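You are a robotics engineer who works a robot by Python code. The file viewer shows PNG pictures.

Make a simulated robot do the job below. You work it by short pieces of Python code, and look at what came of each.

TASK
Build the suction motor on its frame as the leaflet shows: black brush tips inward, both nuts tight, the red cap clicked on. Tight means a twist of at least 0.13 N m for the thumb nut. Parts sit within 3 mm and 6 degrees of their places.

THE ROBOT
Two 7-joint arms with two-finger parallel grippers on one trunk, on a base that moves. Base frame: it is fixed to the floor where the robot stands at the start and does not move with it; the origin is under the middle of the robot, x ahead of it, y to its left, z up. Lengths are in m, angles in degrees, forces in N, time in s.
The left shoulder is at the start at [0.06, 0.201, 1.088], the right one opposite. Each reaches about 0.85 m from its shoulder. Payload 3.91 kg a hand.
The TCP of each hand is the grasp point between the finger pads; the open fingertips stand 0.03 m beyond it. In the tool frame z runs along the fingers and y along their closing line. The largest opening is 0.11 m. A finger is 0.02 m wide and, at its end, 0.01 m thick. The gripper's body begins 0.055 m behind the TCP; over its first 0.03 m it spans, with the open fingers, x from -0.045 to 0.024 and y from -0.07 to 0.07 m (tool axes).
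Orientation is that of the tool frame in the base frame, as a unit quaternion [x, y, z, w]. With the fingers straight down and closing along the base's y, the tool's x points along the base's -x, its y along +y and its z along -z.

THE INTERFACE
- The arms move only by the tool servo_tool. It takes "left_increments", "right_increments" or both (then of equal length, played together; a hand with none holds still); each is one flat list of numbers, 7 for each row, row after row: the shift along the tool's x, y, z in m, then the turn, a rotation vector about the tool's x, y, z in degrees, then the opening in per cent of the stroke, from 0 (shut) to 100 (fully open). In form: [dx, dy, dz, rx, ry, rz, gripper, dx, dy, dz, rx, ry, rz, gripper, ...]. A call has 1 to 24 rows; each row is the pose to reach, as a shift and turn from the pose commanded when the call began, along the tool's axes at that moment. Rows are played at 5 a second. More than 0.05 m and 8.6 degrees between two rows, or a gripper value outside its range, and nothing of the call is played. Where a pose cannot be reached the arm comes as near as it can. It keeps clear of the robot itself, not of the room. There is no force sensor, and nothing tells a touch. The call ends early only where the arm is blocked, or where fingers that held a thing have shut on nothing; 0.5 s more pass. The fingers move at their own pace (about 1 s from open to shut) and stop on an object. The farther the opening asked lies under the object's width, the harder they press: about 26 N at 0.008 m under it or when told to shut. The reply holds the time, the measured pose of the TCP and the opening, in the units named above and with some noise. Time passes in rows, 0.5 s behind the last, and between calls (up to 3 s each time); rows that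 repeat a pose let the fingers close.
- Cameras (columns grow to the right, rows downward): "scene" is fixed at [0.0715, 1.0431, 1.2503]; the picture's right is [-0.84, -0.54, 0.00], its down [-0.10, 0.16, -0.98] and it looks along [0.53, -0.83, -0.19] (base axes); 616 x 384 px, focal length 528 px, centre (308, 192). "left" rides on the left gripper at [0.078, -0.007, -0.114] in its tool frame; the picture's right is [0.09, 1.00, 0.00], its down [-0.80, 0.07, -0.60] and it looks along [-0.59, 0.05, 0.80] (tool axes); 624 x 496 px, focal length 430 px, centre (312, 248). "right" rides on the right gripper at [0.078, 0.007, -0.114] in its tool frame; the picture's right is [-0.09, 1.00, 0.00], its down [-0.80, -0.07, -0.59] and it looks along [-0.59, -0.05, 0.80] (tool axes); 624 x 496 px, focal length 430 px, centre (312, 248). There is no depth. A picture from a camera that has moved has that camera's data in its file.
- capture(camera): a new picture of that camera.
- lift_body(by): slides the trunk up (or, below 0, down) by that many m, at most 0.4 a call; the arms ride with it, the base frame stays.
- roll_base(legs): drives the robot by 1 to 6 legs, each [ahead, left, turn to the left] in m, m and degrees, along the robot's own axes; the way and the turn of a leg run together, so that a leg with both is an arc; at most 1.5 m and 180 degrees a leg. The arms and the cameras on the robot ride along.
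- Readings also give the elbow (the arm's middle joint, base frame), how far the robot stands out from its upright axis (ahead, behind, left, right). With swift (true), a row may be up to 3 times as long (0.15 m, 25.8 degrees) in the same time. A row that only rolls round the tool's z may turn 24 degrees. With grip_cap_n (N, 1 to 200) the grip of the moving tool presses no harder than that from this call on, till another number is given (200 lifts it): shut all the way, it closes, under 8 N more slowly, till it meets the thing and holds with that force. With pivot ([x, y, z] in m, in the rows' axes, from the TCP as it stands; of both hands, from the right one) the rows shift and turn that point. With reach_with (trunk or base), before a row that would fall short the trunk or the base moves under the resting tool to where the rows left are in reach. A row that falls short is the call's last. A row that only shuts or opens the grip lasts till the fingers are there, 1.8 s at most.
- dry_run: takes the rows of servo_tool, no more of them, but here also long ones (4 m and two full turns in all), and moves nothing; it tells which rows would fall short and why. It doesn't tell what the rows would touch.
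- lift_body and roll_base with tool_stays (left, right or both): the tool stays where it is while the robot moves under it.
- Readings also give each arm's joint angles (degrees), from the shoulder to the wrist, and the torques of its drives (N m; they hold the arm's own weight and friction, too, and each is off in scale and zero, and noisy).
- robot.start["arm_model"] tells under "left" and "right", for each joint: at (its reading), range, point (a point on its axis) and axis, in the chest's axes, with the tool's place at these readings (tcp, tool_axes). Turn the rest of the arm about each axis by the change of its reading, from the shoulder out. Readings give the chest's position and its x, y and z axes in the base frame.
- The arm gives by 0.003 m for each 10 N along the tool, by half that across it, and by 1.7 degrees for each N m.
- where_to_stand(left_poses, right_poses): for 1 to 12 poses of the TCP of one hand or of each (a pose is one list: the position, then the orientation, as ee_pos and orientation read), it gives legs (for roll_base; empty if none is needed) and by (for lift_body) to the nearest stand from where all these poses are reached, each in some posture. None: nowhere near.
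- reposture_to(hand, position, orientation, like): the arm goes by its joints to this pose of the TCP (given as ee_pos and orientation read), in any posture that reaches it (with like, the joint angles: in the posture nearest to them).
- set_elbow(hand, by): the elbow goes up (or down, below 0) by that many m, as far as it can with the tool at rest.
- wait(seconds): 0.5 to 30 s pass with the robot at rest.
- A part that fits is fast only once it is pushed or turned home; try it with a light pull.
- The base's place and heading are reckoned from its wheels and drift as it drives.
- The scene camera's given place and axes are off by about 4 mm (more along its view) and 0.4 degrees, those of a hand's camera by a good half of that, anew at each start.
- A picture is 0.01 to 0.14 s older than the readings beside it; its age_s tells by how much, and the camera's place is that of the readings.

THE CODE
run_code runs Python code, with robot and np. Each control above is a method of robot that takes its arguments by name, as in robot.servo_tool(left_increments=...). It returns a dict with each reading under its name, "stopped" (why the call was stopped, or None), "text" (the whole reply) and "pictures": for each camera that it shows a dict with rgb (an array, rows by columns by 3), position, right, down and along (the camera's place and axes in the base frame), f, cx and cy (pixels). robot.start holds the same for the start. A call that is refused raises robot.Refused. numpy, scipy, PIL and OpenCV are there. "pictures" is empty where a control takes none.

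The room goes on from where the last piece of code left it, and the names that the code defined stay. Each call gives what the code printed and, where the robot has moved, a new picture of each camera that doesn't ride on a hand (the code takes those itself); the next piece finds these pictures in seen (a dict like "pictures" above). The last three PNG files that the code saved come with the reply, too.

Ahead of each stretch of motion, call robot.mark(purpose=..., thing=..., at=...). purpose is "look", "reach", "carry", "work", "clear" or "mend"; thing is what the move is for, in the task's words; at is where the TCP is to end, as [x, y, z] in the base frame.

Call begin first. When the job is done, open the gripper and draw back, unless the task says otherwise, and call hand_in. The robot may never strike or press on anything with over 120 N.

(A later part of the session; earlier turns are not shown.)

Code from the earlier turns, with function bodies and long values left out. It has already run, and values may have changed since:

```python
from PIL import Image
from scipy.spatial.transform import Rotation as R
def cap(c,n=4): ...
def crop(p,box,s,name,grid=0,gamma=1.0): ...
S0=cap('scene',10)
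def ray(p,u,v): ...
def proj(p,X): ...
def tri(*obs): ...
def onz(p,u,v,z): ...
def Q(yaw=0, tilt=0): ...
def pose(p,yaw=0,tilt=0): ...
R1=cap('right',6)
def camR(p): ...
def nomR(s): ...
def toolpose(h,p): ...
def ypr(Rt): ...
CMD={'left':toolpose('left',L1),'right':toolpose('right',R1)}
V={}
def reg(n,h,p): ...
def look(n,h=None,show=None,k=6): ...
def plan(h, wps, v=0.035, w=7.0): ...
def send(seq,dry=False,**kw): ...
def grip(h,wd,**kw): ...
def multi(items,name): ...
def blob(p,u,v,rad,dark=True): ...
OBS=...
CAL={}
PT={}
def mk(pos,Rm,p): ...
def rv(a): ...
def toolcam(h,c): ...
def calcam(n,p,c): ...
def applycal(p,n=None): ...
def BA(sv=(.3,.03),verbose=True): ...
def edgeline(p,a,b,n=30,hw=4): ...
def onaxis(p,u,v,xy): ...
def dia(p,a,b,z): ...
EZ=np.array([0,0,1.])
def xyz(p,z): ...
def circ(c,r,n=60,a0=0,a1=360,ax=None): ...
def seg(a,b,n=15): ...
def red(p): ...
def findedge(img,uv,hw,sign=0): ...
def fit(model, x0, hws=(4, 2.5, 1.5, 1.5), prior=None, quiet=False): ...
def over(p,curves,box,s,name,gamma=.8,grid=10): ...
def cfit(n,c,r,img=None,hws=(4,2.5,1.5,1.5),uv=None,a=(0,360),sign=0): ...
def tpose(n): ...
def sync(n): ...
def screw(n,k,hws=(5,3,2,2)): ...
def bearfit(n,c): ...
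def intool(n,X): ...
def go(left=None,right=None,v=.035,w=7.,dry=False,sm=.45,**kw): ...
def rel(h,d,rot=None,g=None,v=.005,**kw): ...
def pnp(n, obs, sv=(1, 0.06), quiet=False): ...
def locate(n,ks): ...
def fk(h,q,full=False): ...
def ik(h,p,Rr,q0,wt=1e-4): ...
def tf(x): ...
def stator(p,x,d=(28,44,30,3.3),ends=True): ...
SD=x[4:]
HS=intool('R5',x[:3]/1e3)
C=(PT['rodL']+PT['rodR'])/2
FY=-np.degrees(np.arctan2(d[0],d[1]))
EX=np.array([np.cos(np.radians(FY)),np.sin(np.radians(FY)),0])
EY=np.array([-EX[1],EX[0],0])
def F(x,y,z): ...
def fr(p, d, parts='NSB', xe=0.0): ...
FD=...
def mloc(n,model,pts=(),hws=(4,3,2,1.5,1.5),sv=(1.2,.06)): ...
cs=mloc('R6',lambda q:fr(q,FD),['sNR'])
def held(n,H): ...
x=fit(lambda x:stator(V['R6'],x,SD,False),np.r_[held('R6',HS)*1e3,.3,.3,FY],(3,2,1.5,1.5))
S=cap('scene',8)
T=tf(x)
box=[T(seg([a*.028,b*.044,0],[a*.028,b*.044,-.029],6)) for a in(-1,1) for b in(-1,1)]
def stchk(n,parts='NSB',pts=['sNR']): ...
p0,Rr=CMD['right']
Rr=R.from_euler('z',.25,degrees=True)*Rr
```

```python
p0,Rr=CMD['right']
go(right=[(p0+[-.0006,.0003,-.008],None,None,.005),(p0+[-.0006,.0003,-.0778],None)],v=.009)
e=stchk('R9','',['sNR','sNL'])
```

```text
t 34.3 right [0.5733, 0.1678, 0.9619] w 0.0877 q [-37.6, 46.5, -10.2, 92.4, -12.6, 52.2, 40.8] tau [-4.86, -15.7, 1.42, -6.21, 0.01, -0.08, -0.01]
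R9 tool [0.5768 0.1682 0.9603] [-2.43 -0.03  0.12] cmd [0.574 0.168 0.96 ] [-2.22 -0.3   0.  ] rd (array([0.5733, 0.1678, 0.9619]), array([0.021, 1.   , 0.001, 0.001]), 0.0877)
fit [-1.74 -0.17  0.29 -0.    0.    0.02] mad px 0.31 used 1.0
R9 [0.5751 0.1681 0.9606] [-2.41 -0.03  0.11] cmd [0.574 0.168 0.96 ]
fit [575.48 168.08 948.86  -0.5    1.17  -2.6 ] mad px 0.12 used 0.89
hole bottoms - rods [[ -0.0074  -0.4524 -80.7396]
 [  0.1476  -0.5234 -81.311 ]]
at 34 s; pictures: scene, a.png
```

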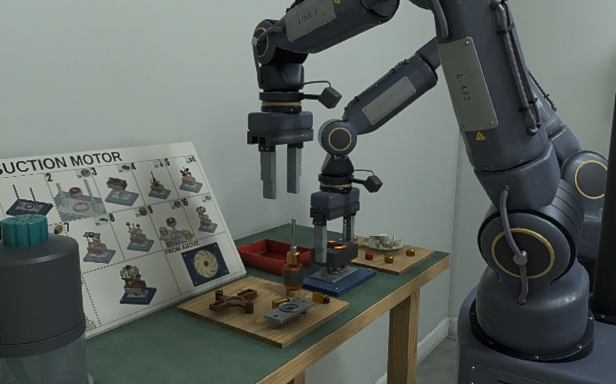

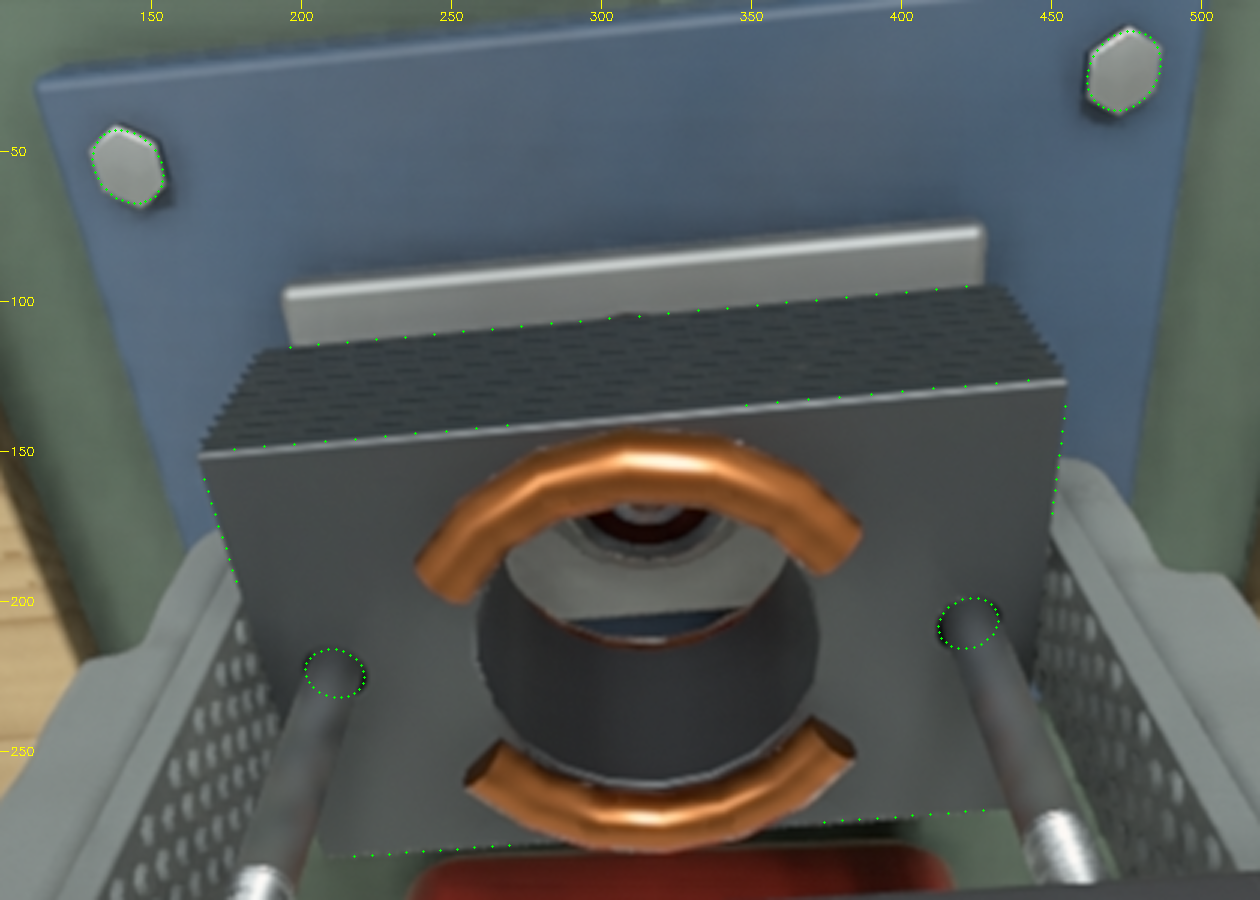

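```python
rel('right',[0,0,-.0015])
robot.mark(purpose='clear',thing='stator',at=[.574,.168,1.06])
grip('right',.102)
e=stchk('R10','',['sNR','sNL'])
def scene(k=8):
    S=cap('scene',k);S.update({k:S0[k] for k in('position','right','down','along')});return S
S=scene();crop(S,(295,205,375,295),11,'b.png',10,.6)
```

```text
t 34.7 right [0.5737, 0.168, 0.9599] w 0.0877 q [-37.5, 46.7, -10.2, 92.4, -12.5, 52.0, 40.7] tau [-4.46, -15.25, 1.53, -5.77, 0.08, -0.14, -0.01]
t 35.5 right [0.5733, 0.1691, 0.959] w 0.1017 q [-37.4, 46.8, -10.2, 92.3, -12.5, 52.0, 40.7] tau [-4.57, -13.36, 1.02, -4.95, 0.01, 0.08, 0.03]
R10 tool [0.5753 0.1685 0.9596] [-2.47 -0.03  0.14] cmd [0.574  0.168  0.9585] [-2.22 -0.3   0.  ] rd (array([0.5733, 0.1691, 0.959 ]), array([0.021, 1.   , 0.001, 0.001]), 0.1017)
fit [ 0.24  0.09 -0.87 -0.   -0.    0.1 ] mad px 0.32 used 1.0
R10 [0.5755 0.1686 0.9587] [-2.38 -0.03  0.13] cmd [0.574  0.168  0.9585]
fit [575.23 168.39 947.66  -0.22   0.31  -2.43] mad px 0.22 used 0.88
hole bottoms - rods [[  0.2862  -0.0078 -82.1372]
 [  0.2405  -0.0675 -82.3253]]
at 36 s; pictures: scene, a.png, b.png
```

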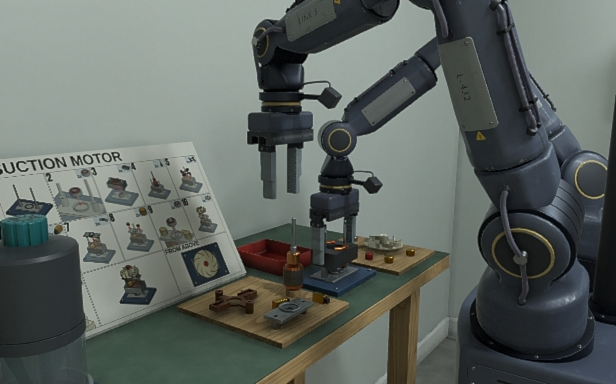

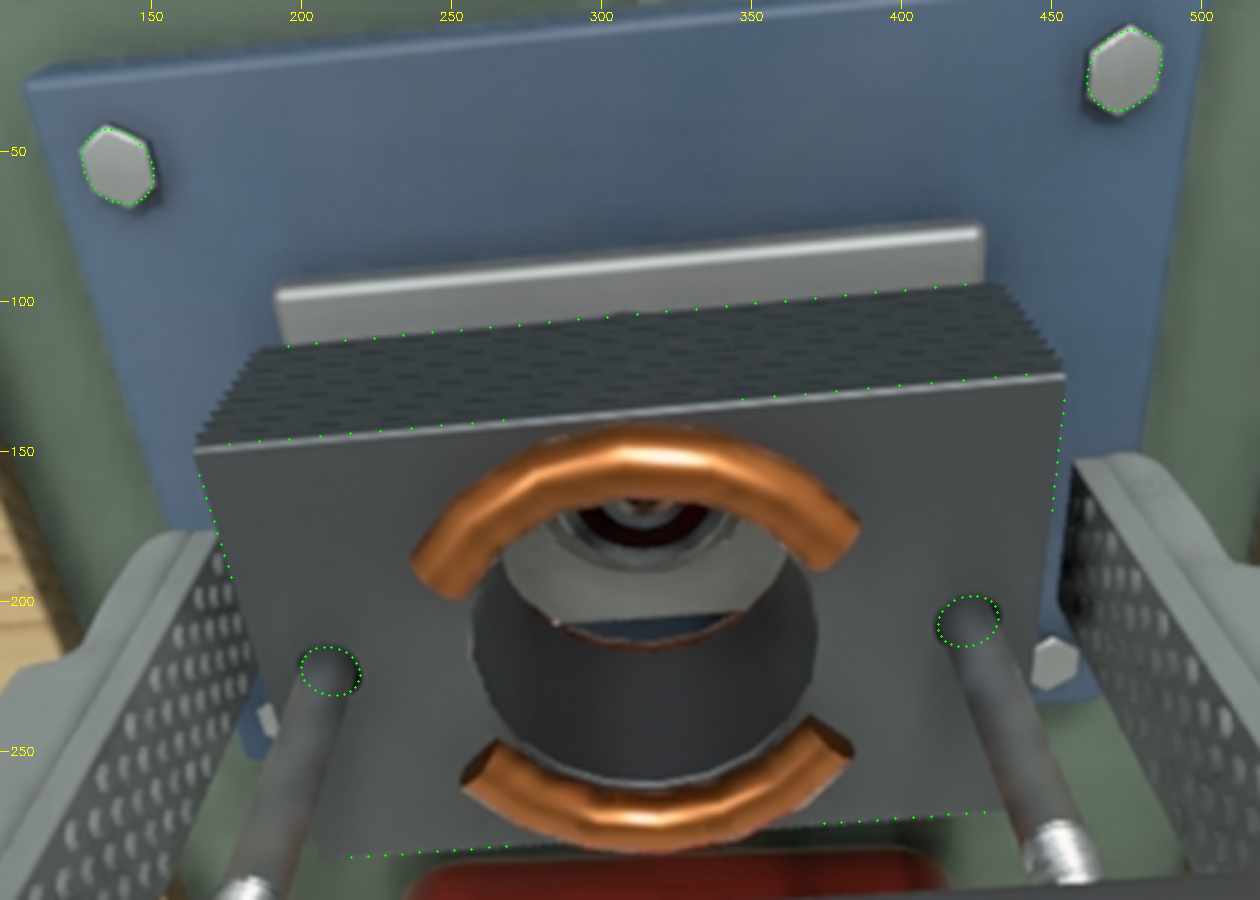

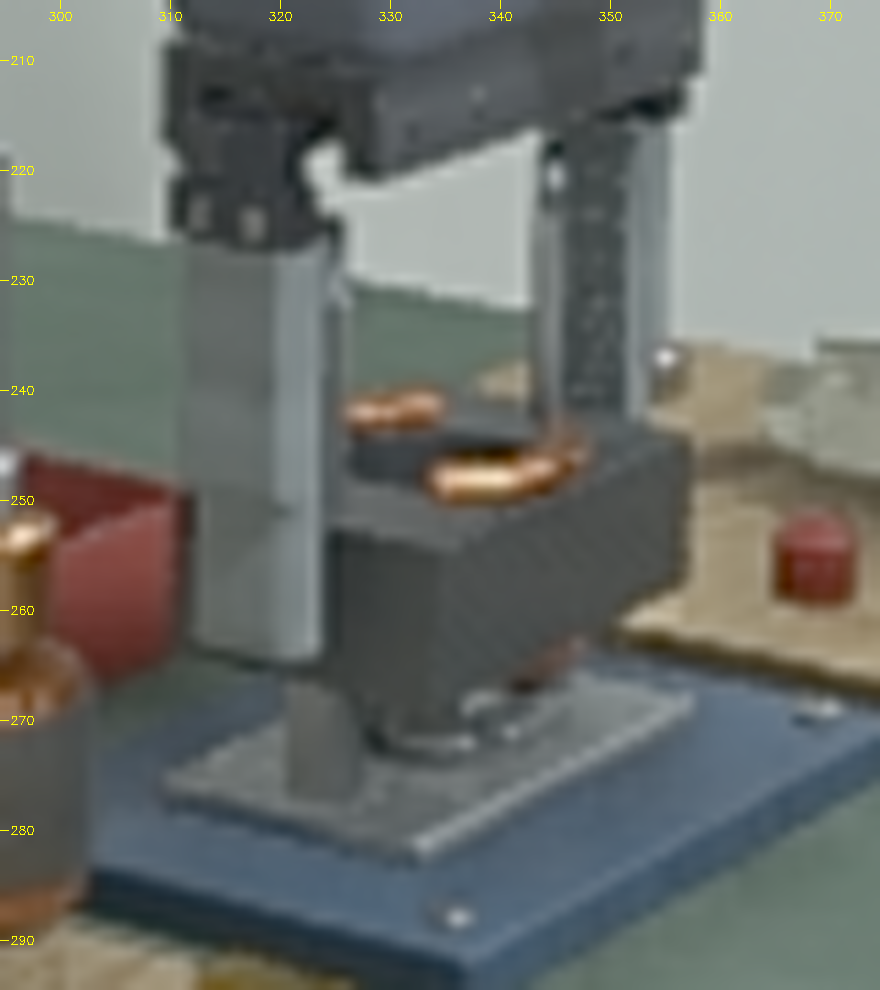

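```python
top,e=tri((S0,293.4,217.6),(V['L10'],166.5,178));print(top,e)
sh,e=tri((S0,293.1,246.5),(R1,514.2,159.3),(V['R6'],603,135.5),(V['L10'],189.5,138.5));print(sh,e)
sync('L10')
p0=CMD['right'][0]
a=dict(right=[(xyz(p0,1.05),None),([.54,.015,1.08],Q(75,30),.1)])
r=go(**a,dry=True)
if 'every row' in r['text']:
    go(**a,w=8)
    robot.mark(purpose='reach',thing='rotor',at=list(xyz(top,1.022)))
    go(left=[(xyz(top,1.072),Q(FY),.03)],v=.03)
    look('L11',show='a.png');look('R11',show='b.png')
```

```text
[0.5847 0.2981 1.0319] [array([-0.1, -0. ]), array([-0.2, -0.3])]
[0.5855 0.2975 0.9786] [array([-0. ,  0.1]), array([0.1, 0.2]), array([ 0.2, -0.5]), array([-0.3,  0.1])]
sync [-0.96 -0.68  3.12] [-0.05  0.27  0.07]
every row is in reach
t 39.2 right [0.5379, 0.0164, 1.0799] w 0.1017 q [2.5, 10.3, 7.6, 110.6, 9.1, 51.1, -76.5] tau [-3.09, -7.76, 1.97, -5.56, 0.37, -0.05, 0.05]
t 41.4 left [0.584, 0.2997, 1.0687] w 0.0303 q [-3.5, 25.5, 17.3, 94.4, -28.4, 70.4, 29.0] tau [-3.54, -12.2, 2.9, -5.26, 0.06, -0.08, -0.08]
L11 tool [0.5856 0.2984 1.0689] [-2.54 -0.52  0.21] cmd [0.5847 0.2981 1.072 ] [-2.47  0.   -0.  ] rd (array([0.584 , 0.2997, 1.0687]), array([0.022, 1.   , 0.001, 0.004]), 0.0303)
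R11 tool [0.5401 0.0172 1.0791] [76.68 -7.48 29.25] cmd [0.54  0.015 1.08 ] [76.94 -7.44 29.15] rd (array([0.5391, 0.0163, 1.0796]), array([-0.586,  0.768,  0.158,  0.205]), 0.1017)
at 41 s; pictures: scene, a.png, b.png
```

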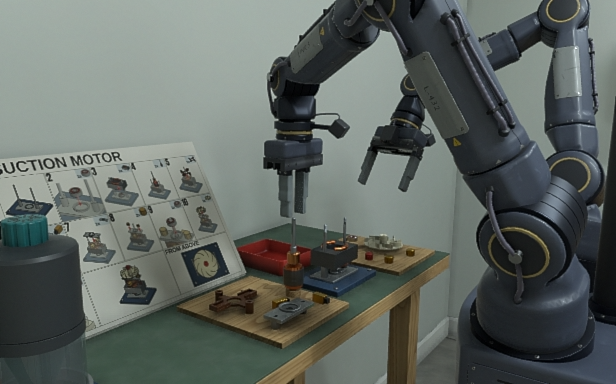

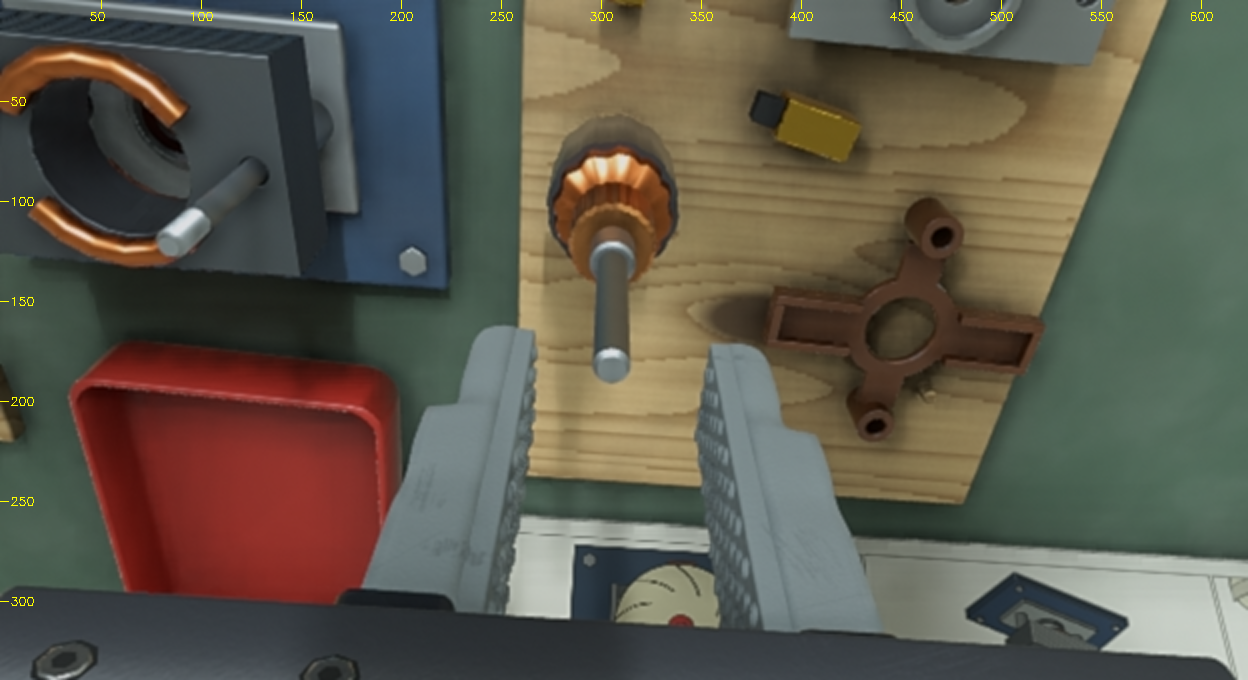

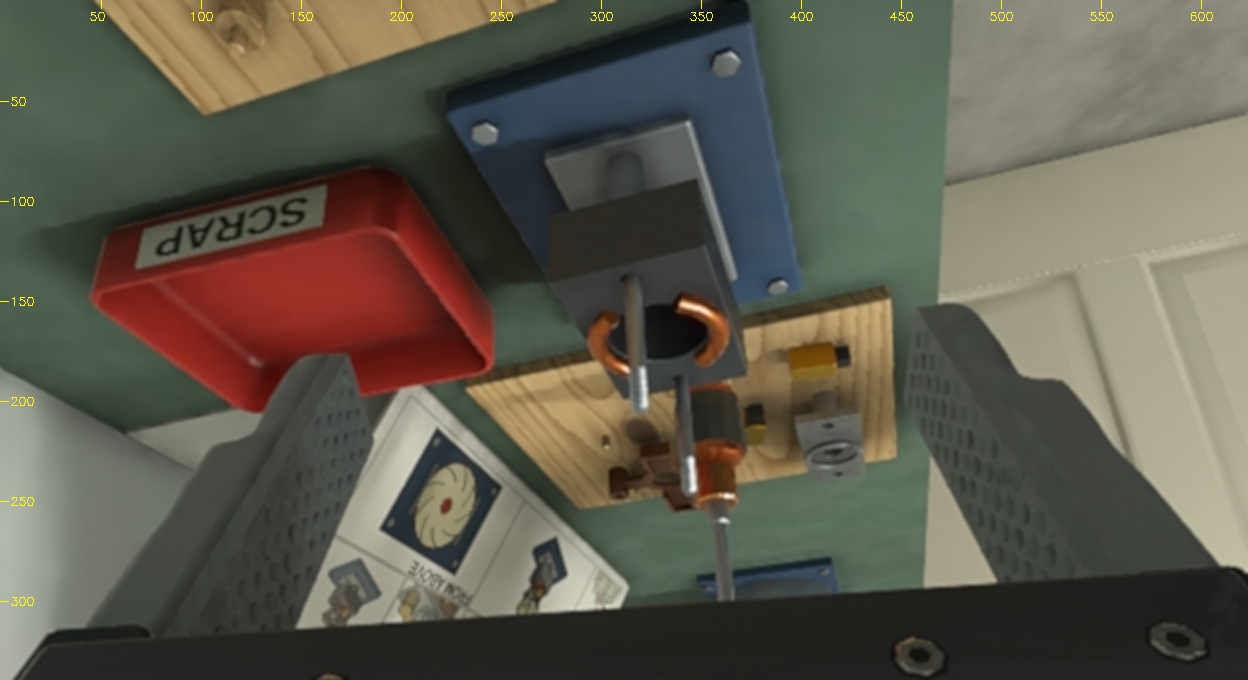

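```python
multi([(V['R11'],(220,10,410,270),4,10,.8),(V['L11'],(260,50,350,200),7,10,.8)],'a.png')
for k,uv in(('sNR',(362.5,31.5)),('sFR',(241.5,66)),('sNL',(388.5,143))): OBS[k]['R11']=cfit('R11',PT[k],.0045,lambda p:p['rgb'][...,:1],uv=uv,hws=(2,1.5))
screw('L11','sFL',(4,3,2))
for k,uv in(('caH1',(470,117)),('caH2',(437,212))): OBS[k]['L11']=cfit('L11',PT[k],.0034,uv=uv,hws=(2,1.5))
for k in('sNL','sNR'): screw('R10',k,(3,2,2))
BA(sv=(.9,.06),verbose=False);print(CAL['R11'],CAL['L11'],proj(V['R11'],PT['rodL']),proj(V['R11'],PT['rodR']),proj(V['L11'],PT['rodL']),PT['seat'])
top,e=tri((S0,293.4,217.6),(V['L10'],166.5,178),(V['L11'],305.2,182.7));print(top,e)
```

```text
fit [528.23 107.35   4.52] mad px 0.19 used 1.0
fit [615.81 103.57   4.65] mad px 0.17 used 1.0
fit [533.71 234.24   4.44] mad px 0.17 used 1.0
fit [622.63 229.66   4.59] mad px 0.11 used 1.0
fit [601.51 403.36   3.41] mad px 0.09 used 1.0
fit [673.42 397.74   3.38] mad px 0.19 used 1.0
fit [533.62 233.71   4.51] mad px 0.34 used 1.0
fit [528.06 106.6    4.48] mad px 0.31 used 1.0
cost 55.74988496621884 235
left [-0.57  0.81  3.48 -0.17  0.16  0.04] [0.43 0.14 0.61 0.05 0.08 0.05]
right [-0.35 -1.61  1.58 -0.06  0.03  0.03] [0.44 0.14 0.61 0.05 0.08 0.05]
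bL1 [0.4852 0.272  0.8884] [0.5 0.4 0.8] {'S': [-0.0, -0.7]}
bL3 [0.7214 0.4519 0.8885] [0.6 0.6 0.8] {'R1': [0.2, -0.8]}
caH2 [0.6724 0.3981 0.9089] [0.4 0.4 0.8] {'R1': [-0.2, 0.7]}
[-0.0709 -0.3333  0.0467  0.0048  0.0052 -0.0093] [-0.7509  0.3895 -0.0406  0.0083  0.0106 -0.0052] [344.7415 245.9299] [319.578  204.5852] [ 85.0042 121.5303] [0.5746 0.1683 0.9006]
[0.5849 0.2978 1.0322] [array([-0.1,  0. ]), array([-0.5, -0.1]), array([ 0.4, -0.2])]
at 41 s; pictures: a.png
```

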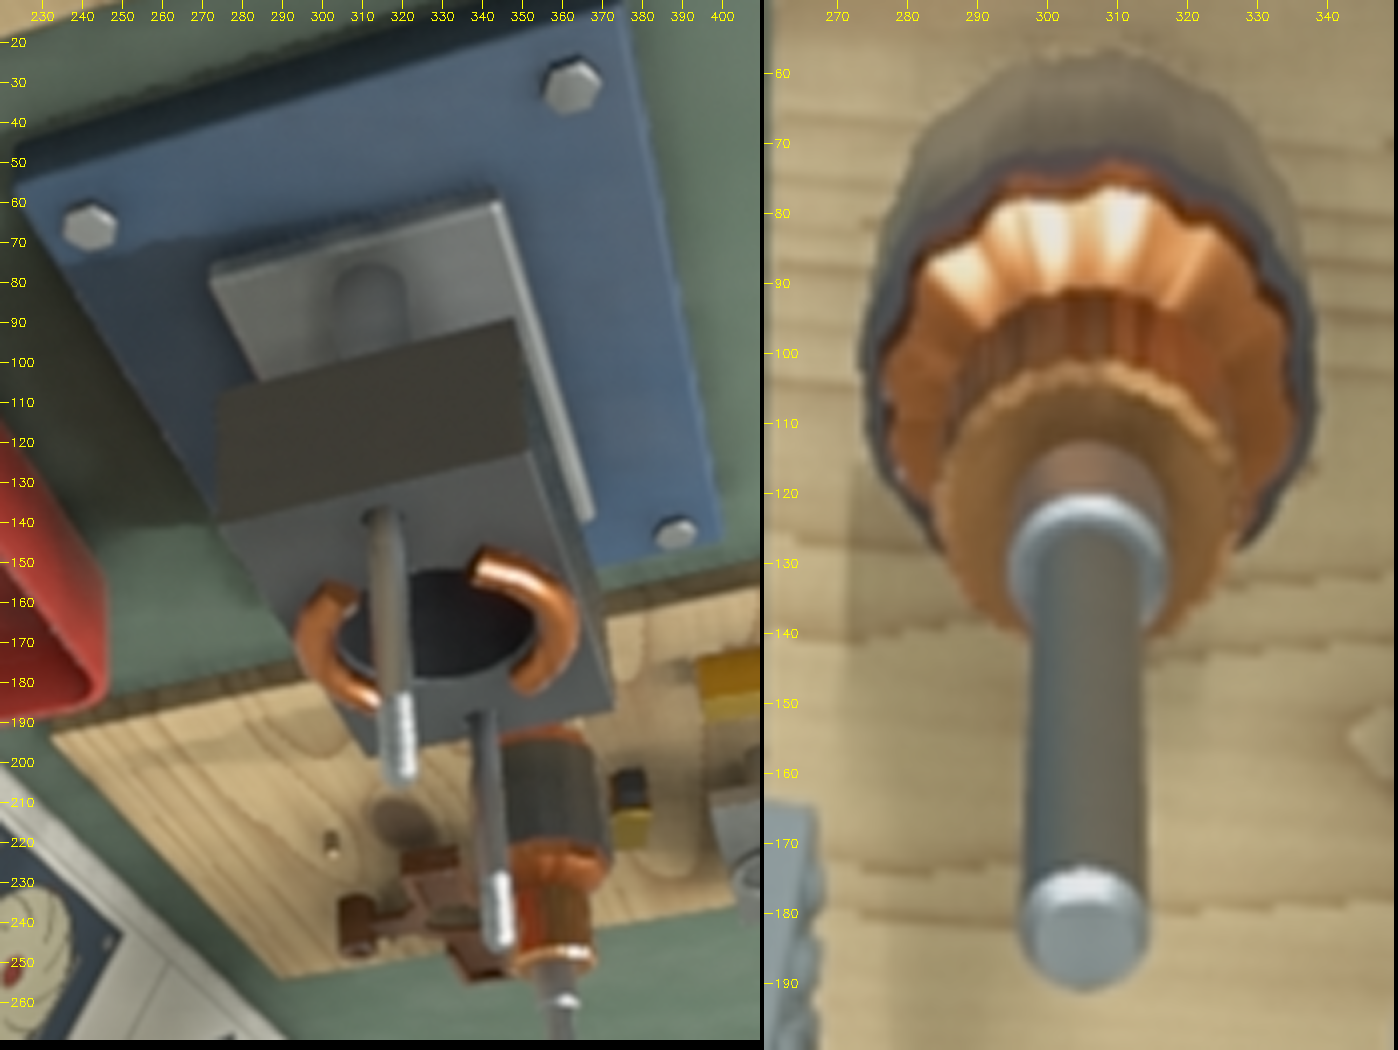

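```python
C=(PT['rodL']+PT['rodR'])/2;print(C)
FD=fit(lambda x:sum([fr(V[n],x,pp) for n,pp in(('L5','NS'),('L10','NB'),('R1','NS'))],[]),FD,(2,1.5))
CMD['left']=(CMD['left'][0]+[.0002,.0004,-.0025],R.from_rotvec([.1,-.35,0],degrees=True)*CMD['left'][1])
g=np.array([.5852,.2977,1.022])
go(left=[(g,Q(FY),.022)],v=.02)
grip('left',0,grip_cap_n=200)
look('L12',show='a.png')
robot.mark(purpose='carry',thing='rotor',at=list(xyz(C,1.031)))
a=dict(left=[(g+.03*EZ,None,None,.015),(g+[-.002,-.02,.125],None),(xyz(C,1.155)+[0,.008,0],None),(xyz(C,1.10),None,None,.02)],v=.03)
r=go(**a,dry=True)
if 'every row' in r['text']:
    go(**a);look('L13',show='a.png');look('R12',show='b.png')
```

```text
[0.5748 0.1683 1.0013]
fit [ 27.37  47.44 895.86 574.15 169.73 910.13] mad px 0.11 used 0.94
t 42.8 left [0.5844, 0.2981, 1.0211] w 0.0221 q [-2.7, 29.3, 15.6, 98.0, -30.3, 63.4, 30.5] tau [-4.01, -12.37, 2.86, -4.84, -0.06, -0.06, -0.01]
t 43.8 left [0.584, 0.2981, 1.0214] w 0.007 q [-2.7, 29.2, 15.6, 98.0, -30.2, 63.4, 30.4] tau [-3.66, -12.45, 2.89, -5.33, -0.08, 0.05, -0.07]
L12 tool [0.5854 0.2991 1.0219] [-2.56  0.14  0.15] cmd [0.5852 0.2977 1.022 ] [-2.47  0.   -0.  ] rd (array([0.584 , 0.2981, 1.0214]), array([0.022, 1.   , 0.001, 0.   ]), 0.007)
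every row is in reach
t 46.9 left [0.5747, 0.1669, 1.1006] w 0.007 q [-19.1, 34.7, 21.0, 83.8, -28.2, 78.4, 45.0] tau [-4.54, -14.01, 3.45, -6.32, 0.02, -0.04, 0.01]
L13 tool [0.575  0.1666 1.1015] [-2.51  0.09  0.15] cmd [0.5748 0.1683 1.1   ] [-2.47  0.   -0.  ] rd (array([0.5747, 0.1669, 1.1006]), array([0.022, 1.   , 0.002, 0.   ]), 0.007)
R12 tool [0.5401 0.0168 1.079 ] [76.69 -7.48 29.27] cmd [0.54  0.015 1.08 ] [76.94 -7.44 29.15] rd (array([0.5391, 0.016 , 1.0795]), array([-0.586,  0.768,  0.158,  0.206]), 0.1017)
at 47 s; pictures: scene, a.png, b.png
```

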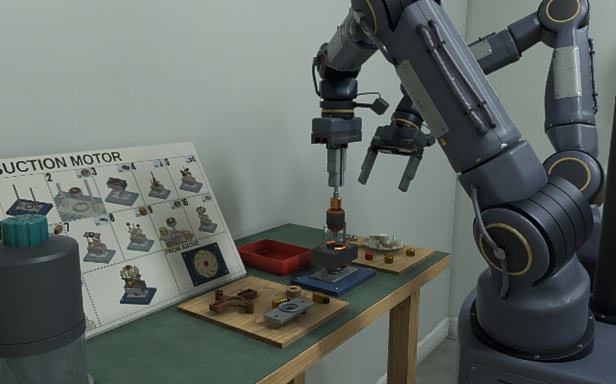

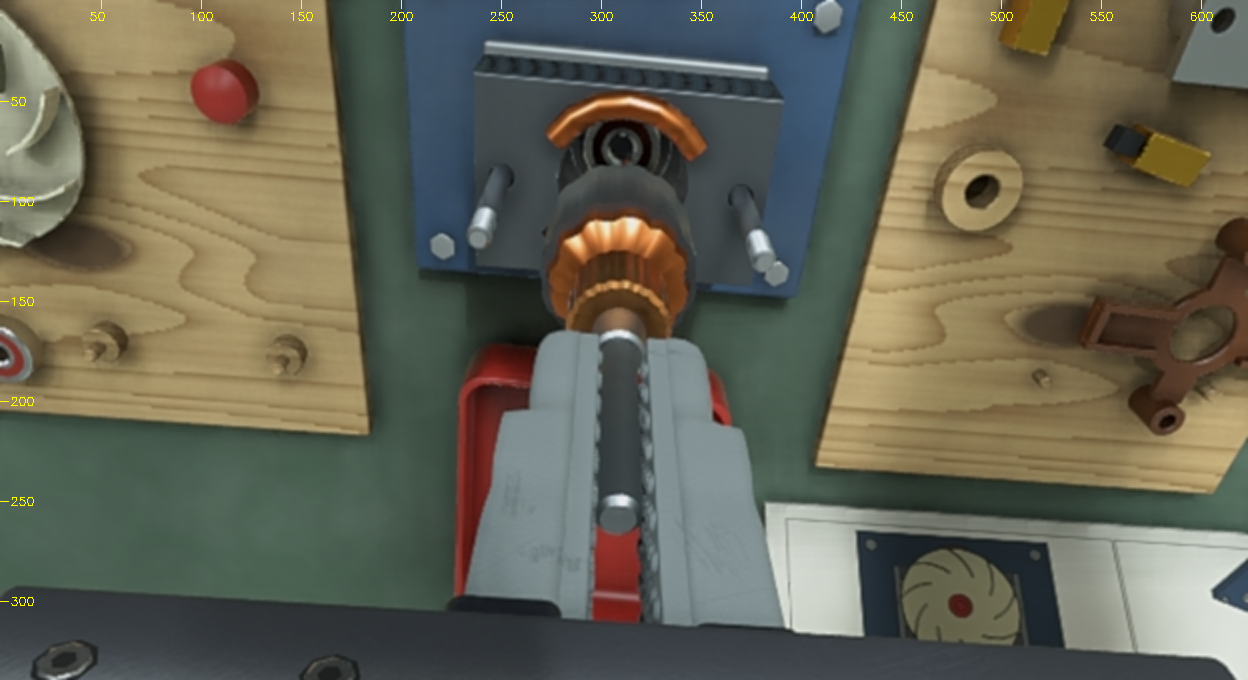

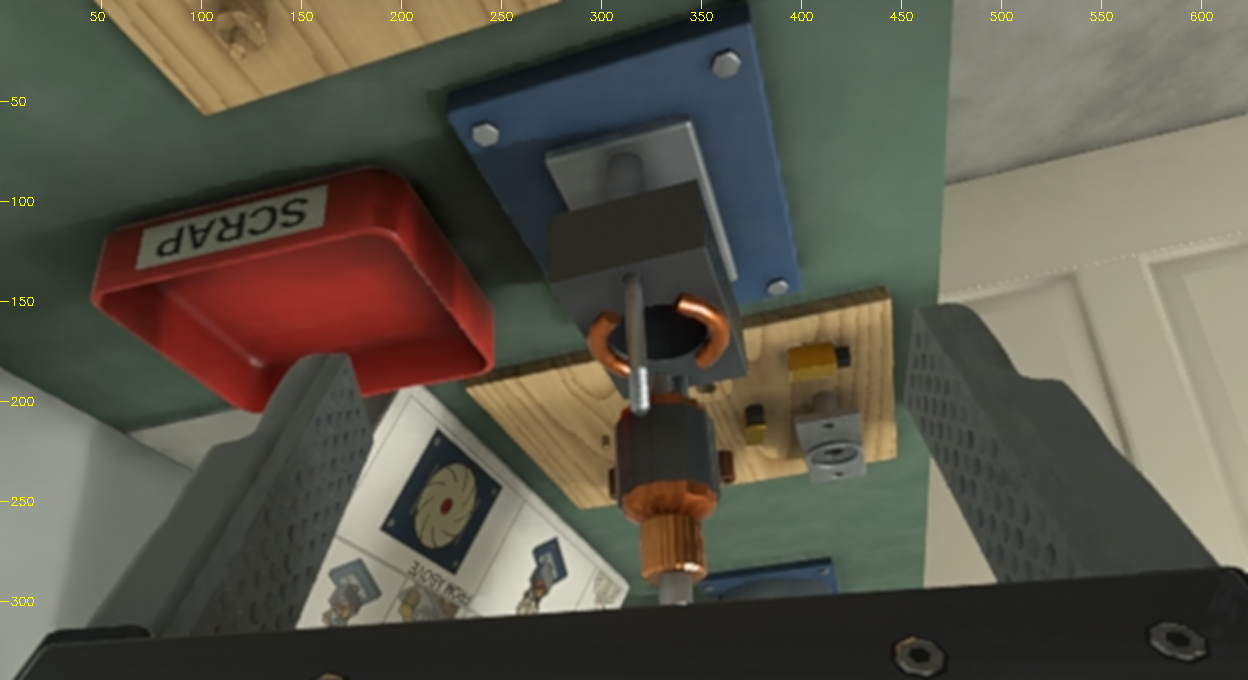

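```python
def sil(p,a,b,r,n=10,sides=(-1,1)):
    a=np.array(a);b=np.array(b);ax=(b-a)/np.linalg.norm(b-a);w=p['position']-a;w=w-ax*(w@ax);D=np.linalg.norm(w);w/=D;t=np.cross(ax,w)
    return [(p,seg(a+o,b+o,n)) for o in[r*(w*r/D+s*t*np.sqrt(1-(r/D)**2)) for s in sides]]
none=lambda q:[]
def rodsil(q,z0=.955,z1=.985,ks=('rodL','rodR')): return sum([sil(q,xyz(PT[k],z0),xyz(PT[k],z1),.003) for k in ks],[])
c1=mloc('L13',rodsil,['sNL','sFR']);c2=mloc('R12',none,['sNL','sFR','sNR']);S=scene()
def rax(x,z0): return lambda h: np.array([x[0]/1e3+np.radians(x[2])*h,x[1]/1e3+np.radians(x[3])*h,z0+h])
def rotor(x,z0,L,Rv,S):
    A=rax(x,z0);c=[]
    if L: c+=sil(L,A(.1),A(.14),.0039)+sil(L,A(.026),A(.048),x[4]/1e3)
    if Rv: c+=sil(Rv,A(.026),A(.048),x[4]/1e3)+sil(Rv,A(.066),A(.078),x[5]/1e3)
    if S: c+=sil(S,A(.024),A(.048),x[4]/1e3)+sil(S,A(.064),A(.078),x[5]/1e3)
    return c
z0=.888+.079
x=fit(lambda x:rotor(x,z0,V['L13'],V['R12'],S),[575,167,0,0,17.5,11.5],(2.5,2,1.5));print(x[:2]-C[:2]*1e3)
A=rax(x,z0);print('top',onaxis(V['L13'],308.7,257.5,A(.144)),A(.144))
m=rotor(x,z0,V['L13'],V['R12'],S)
def show3(items,name):
    ims=[over(p,cs,b,s,'tmp.jpg') for p,cs,b,s in items];H=max(i.shape[0] for i in ims)
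    Image.fromarray(np.hstack([np.pad(i,((0,H-i.shape[0]),(0,4),(0,0))) for i in ims])).save(name)
def of(m,p): return [k[1] for k in m if k[0] is p]
show3([(V['R12'],of(m,V['R12'])+[A(0)],(285,130,385,310),5),(S,of(m,S)+[A(0)],(310,180,360,270),10)],'a.png')
over(V['L13'],c1+of(m,V['L13']),(200,0,430,280),4,'b.png')
```

```text
fit [-0.24  0.45 -1.32  0.01 -0.   -0.  ] mad px 0.19 used 0.8
L13 [0.5748 0.167  1.1002] [-2.51  0.09  0.15] cmd [0.5748 0.1683 1.1   ]
fit [-0.15 -0.56  0.35  0.01  0.01 -0.  ] mad px 0.18 used 1.0
R12 [0.54   0.0162 1.0794] [76.68 -7.47 29.28] cmd [0.54  0.015 1.08 ]
fit [573.99 166.84   1.38   0.4   18.34  10.51] mad px 0.22 used 0.94
[-0.7593 -1.4773]
top [0.5775 0.1672 1.1066] [0.5775 0.1678 1.111 ]
at 47 s; pictures: a.png, b.png
```

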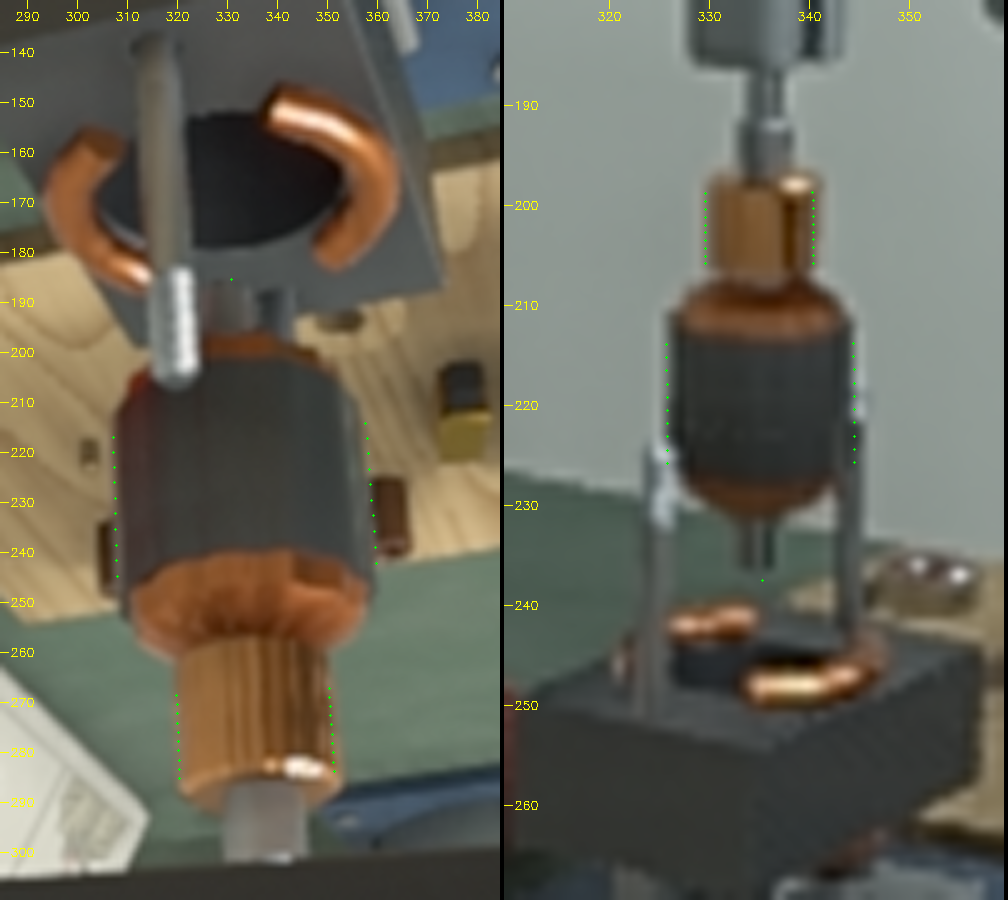

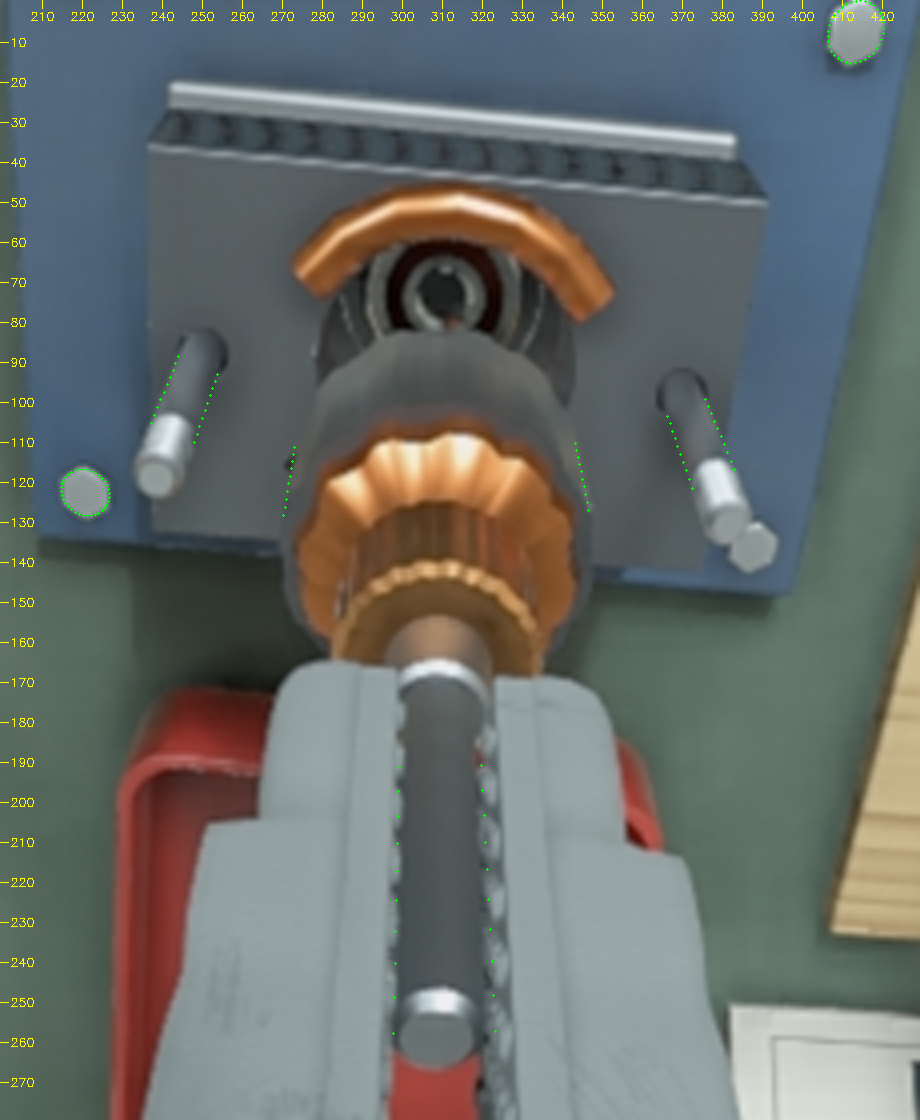

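```python
def ony(p,u,v,y): o,d=ray(p,u,v);return o+d*(y-o[1])/d[1]
def onx(p,u,v,x): o,d=ray(p,u,v);return o+d*(x-o[0])/d[0]
for uv in[(337.7,295),(336.5,284),(334.1,243),(330.7,190)]: print('R',ony(V['R12'],*uv,.1671))
for uv in[(335.5,189),(335.3,203),(335.1,218),(334.9,236.3)]: print('S',ony(S,*uv,.1671))
for uv in[(308.7,257.5),(310,142),(310,110)]: print('L',onx(V['L13'],*uv,.5748))
print(onz(V['L13'],308.7,257.5,1.0322+1.1002-1.0215))
print('bearing',onz(V['L13'],310.3,73.3,.906))
```

```text
R [0.5751 0.1671 1.0525]
R [0.5753 0.1671 1.0447]
R [0.5749 0.1671 1.0142]
R [0.5744 0.1671 0.9708]
S [0.5753 0.1671 1.0645]
S [0.5752 0.1671 1.0367]
S [0.5751 0.1671 1.0066]
S [0.5748 0.1671 0.9695]
L [0.5748 0.1671 1.1101]
L [0.5748 0.1678 1.0231]
L [0.5748 0.1679 0.979 ]
[0.5742 0.1671 1.1109]
bearing [0.5742 0.1683 0.906 ]
at 47 s; pictures: none, as the robot has not moved
```

```python
p0=CMD['left'][0]
go(left=[(p0+[0,.0004,-.0605],None)],v=.012)
look('L14');look('R13');S=scene()
c1=mloc('L14',rodsil,['sNL','sNR']);c2=mloc('R13',none,['sNL','sFR','sNR'])
dz=tpose('L14')[0][2]-1.1002
cs=lambda p:[k[1] for k in sil(p,xyz(C,1.028+dz),xyz(C,1.047+dz),.011)+sil(p,xyz(C,1.047+dz),xyz(C,1.057+dz),.0055)]
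show3([(V['R13'],cs(V['R13']),(285,130,385,310),5),(V['L14'],cs(V['L14'])+c1,(220,50,400,280),4)],'a.png')
```

```text
t 48.7 left [0.5745, 0.1679, 1.0396] w 0.007 q [-17.7, 38.2, 18.9, 89.8, -30.3, 69.0, 46.4] tau [-4.26, -14.51, 3.29, -6.94, -0.22, -0.21, -0.07]
L14 tool [0.5756 0.1676 1.0409] [-2.56  0.31  0.2 ] cmd [0.5748 0.1687 1.0395] [-2.47  0.   -0.  ] rd (array([0.5745, 0.1679, 1.0396]), array([ 0.021,  1.   ,  0.002, -0.003]), 0.007)
R13 tool [0.54   0.0169 1.079 ] [76.69 -7.49 29.26] cmd [0.54  0.015 1.08 ] [76.94 -7.44 29.15] rd (array([0.539 , 0.016 , 1.0796]), array([-0.586,  0.768,  0.158,  0.206]), 0.1017)
fit [-0.15  0.68 -2.03  0.01 -0.01 -0.01] mad px 0.2 used 0.72
L14 [0.5755 0.1683 1.0389] [-2.57  0.3   0.21] cmd [0.5748 0.1687 1.0395]
fit [-0.15 -0.52  0.26  0.01  0.01 -0.  ] mad px 0.19 used 1.0
R13 [0.5399 0.0164 1.0793] [76.68 -7.48 29.28] cmd [0.54  0.015 1.08 ]
at 49 s; pictures: scene, a.png
```

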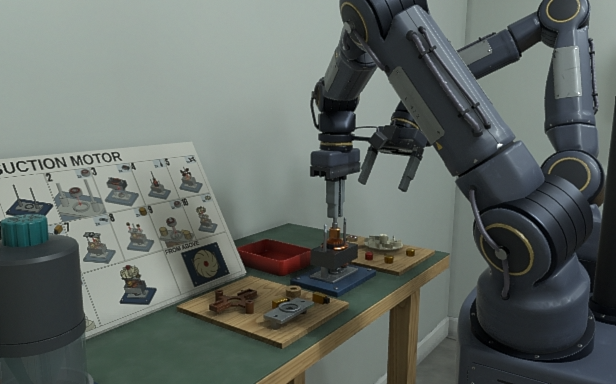

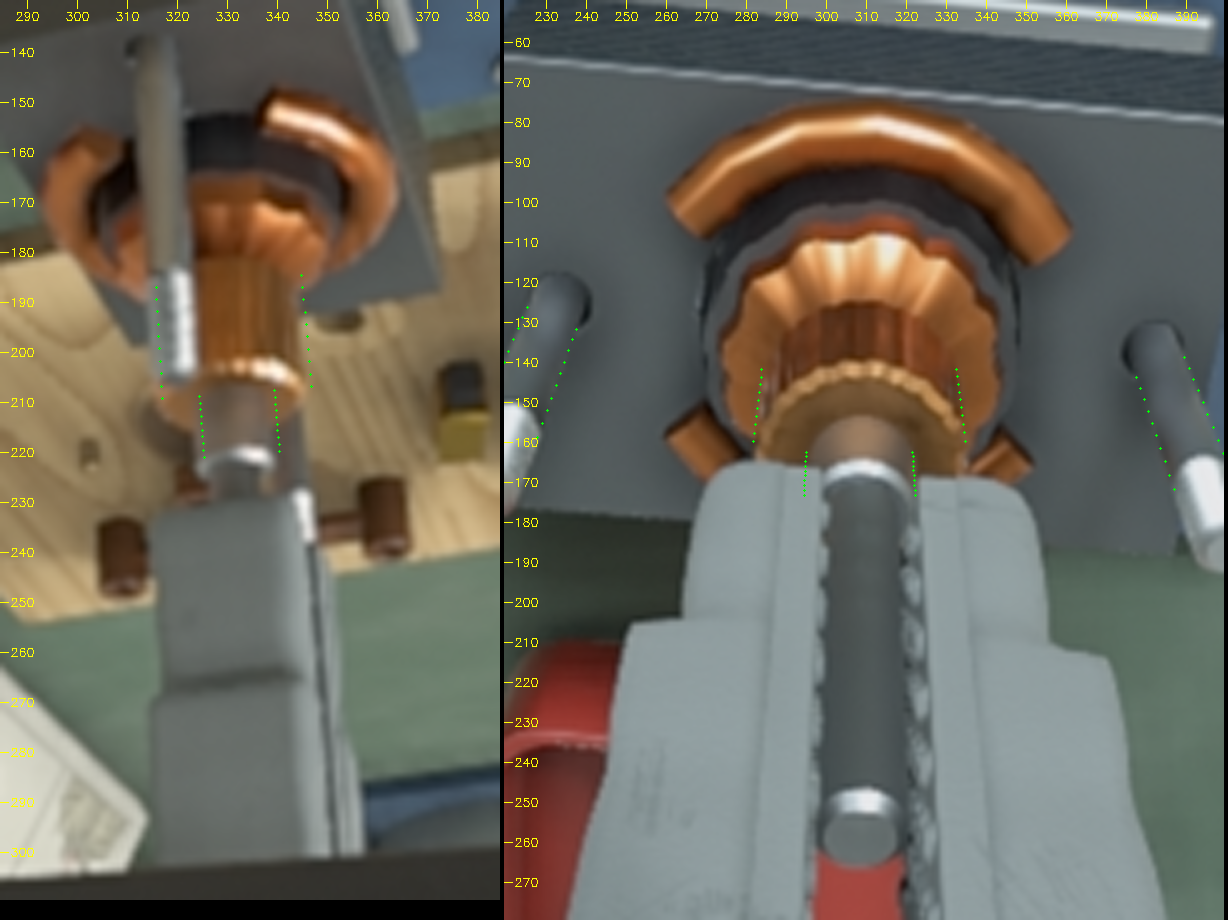

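```python
p0,Rr=CMD['left']
send({'left':[(p0+[-.0005,-.0002,-z],Rr,0) for z in(.001,.0035,.0065,.009,.0105)]})
look('L15');look('R14');S=scene()
c1=mloc('L15',rodsil,['sNL','sNR']);c2=mloc('R14',none,['sNL','sFR','sNR'])
dz=tpose('L15')[0][2]-1.1002;print(dz)
show3([(V['R14'],cs(V['R14']),(285,130,385,310),5),(V['L15'],cs(V['L15'])+c1,(220,50,400,280),4)],'a.png')
crop(S,(300,200,370,290),11,'b.png',10,.6)
```

```text
t 50.0 left [0.5749, 0.1688, 1.0295] w 0.007 q [-17.6, 38.7, 18.4, 90.9, -30.9, 67.1, 47.0] tau [-4.62, -12.56, 2.95, -4.92, -0.03, -0.16, -0.02]
L15 tool [0.5745 0.168  1.0304] [-2.51  0.02  0.15] cmd [0.5743 0.1685 1.029 ] [-2.47  0.   -0.  ] rd (array([0.5749, 0.1688, 1.0295]), array([0.021, 1.   , 0.002, 0.   ]), 0.007)
R14 tool [0.5399 0.0169 1.0791] [76.69 -7.49 29.26] cmd [0.54  0.015 1.08 ] [76.94 -7.44 29.15] rd (array([0.539 , 0.016 , 1.0797]), array([-0.586,  0.768,  0.158,  0.206]), 0.1017)
fit [ 0.53  0.21 -1.36  0.   -0.02 -0.04] mad px 0.29 used 0.79
L15 [0.575  0.1682 1.029 ] [-2.54 -0.    0.15] cmd [0.5743 0.1685 1.029 ]
fit [-0.09 -0.47  0.2   0.01  0.01 -0.01] mad px 0.2 used 1.0
R14 [0.5398 0.0164 1.0793] [76.68 -7.49 29.28] cmd [0.54  0.015 1.08 ]
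-0.07117261746414116
at 50 s; pictures: scene, a.png, b.png
```

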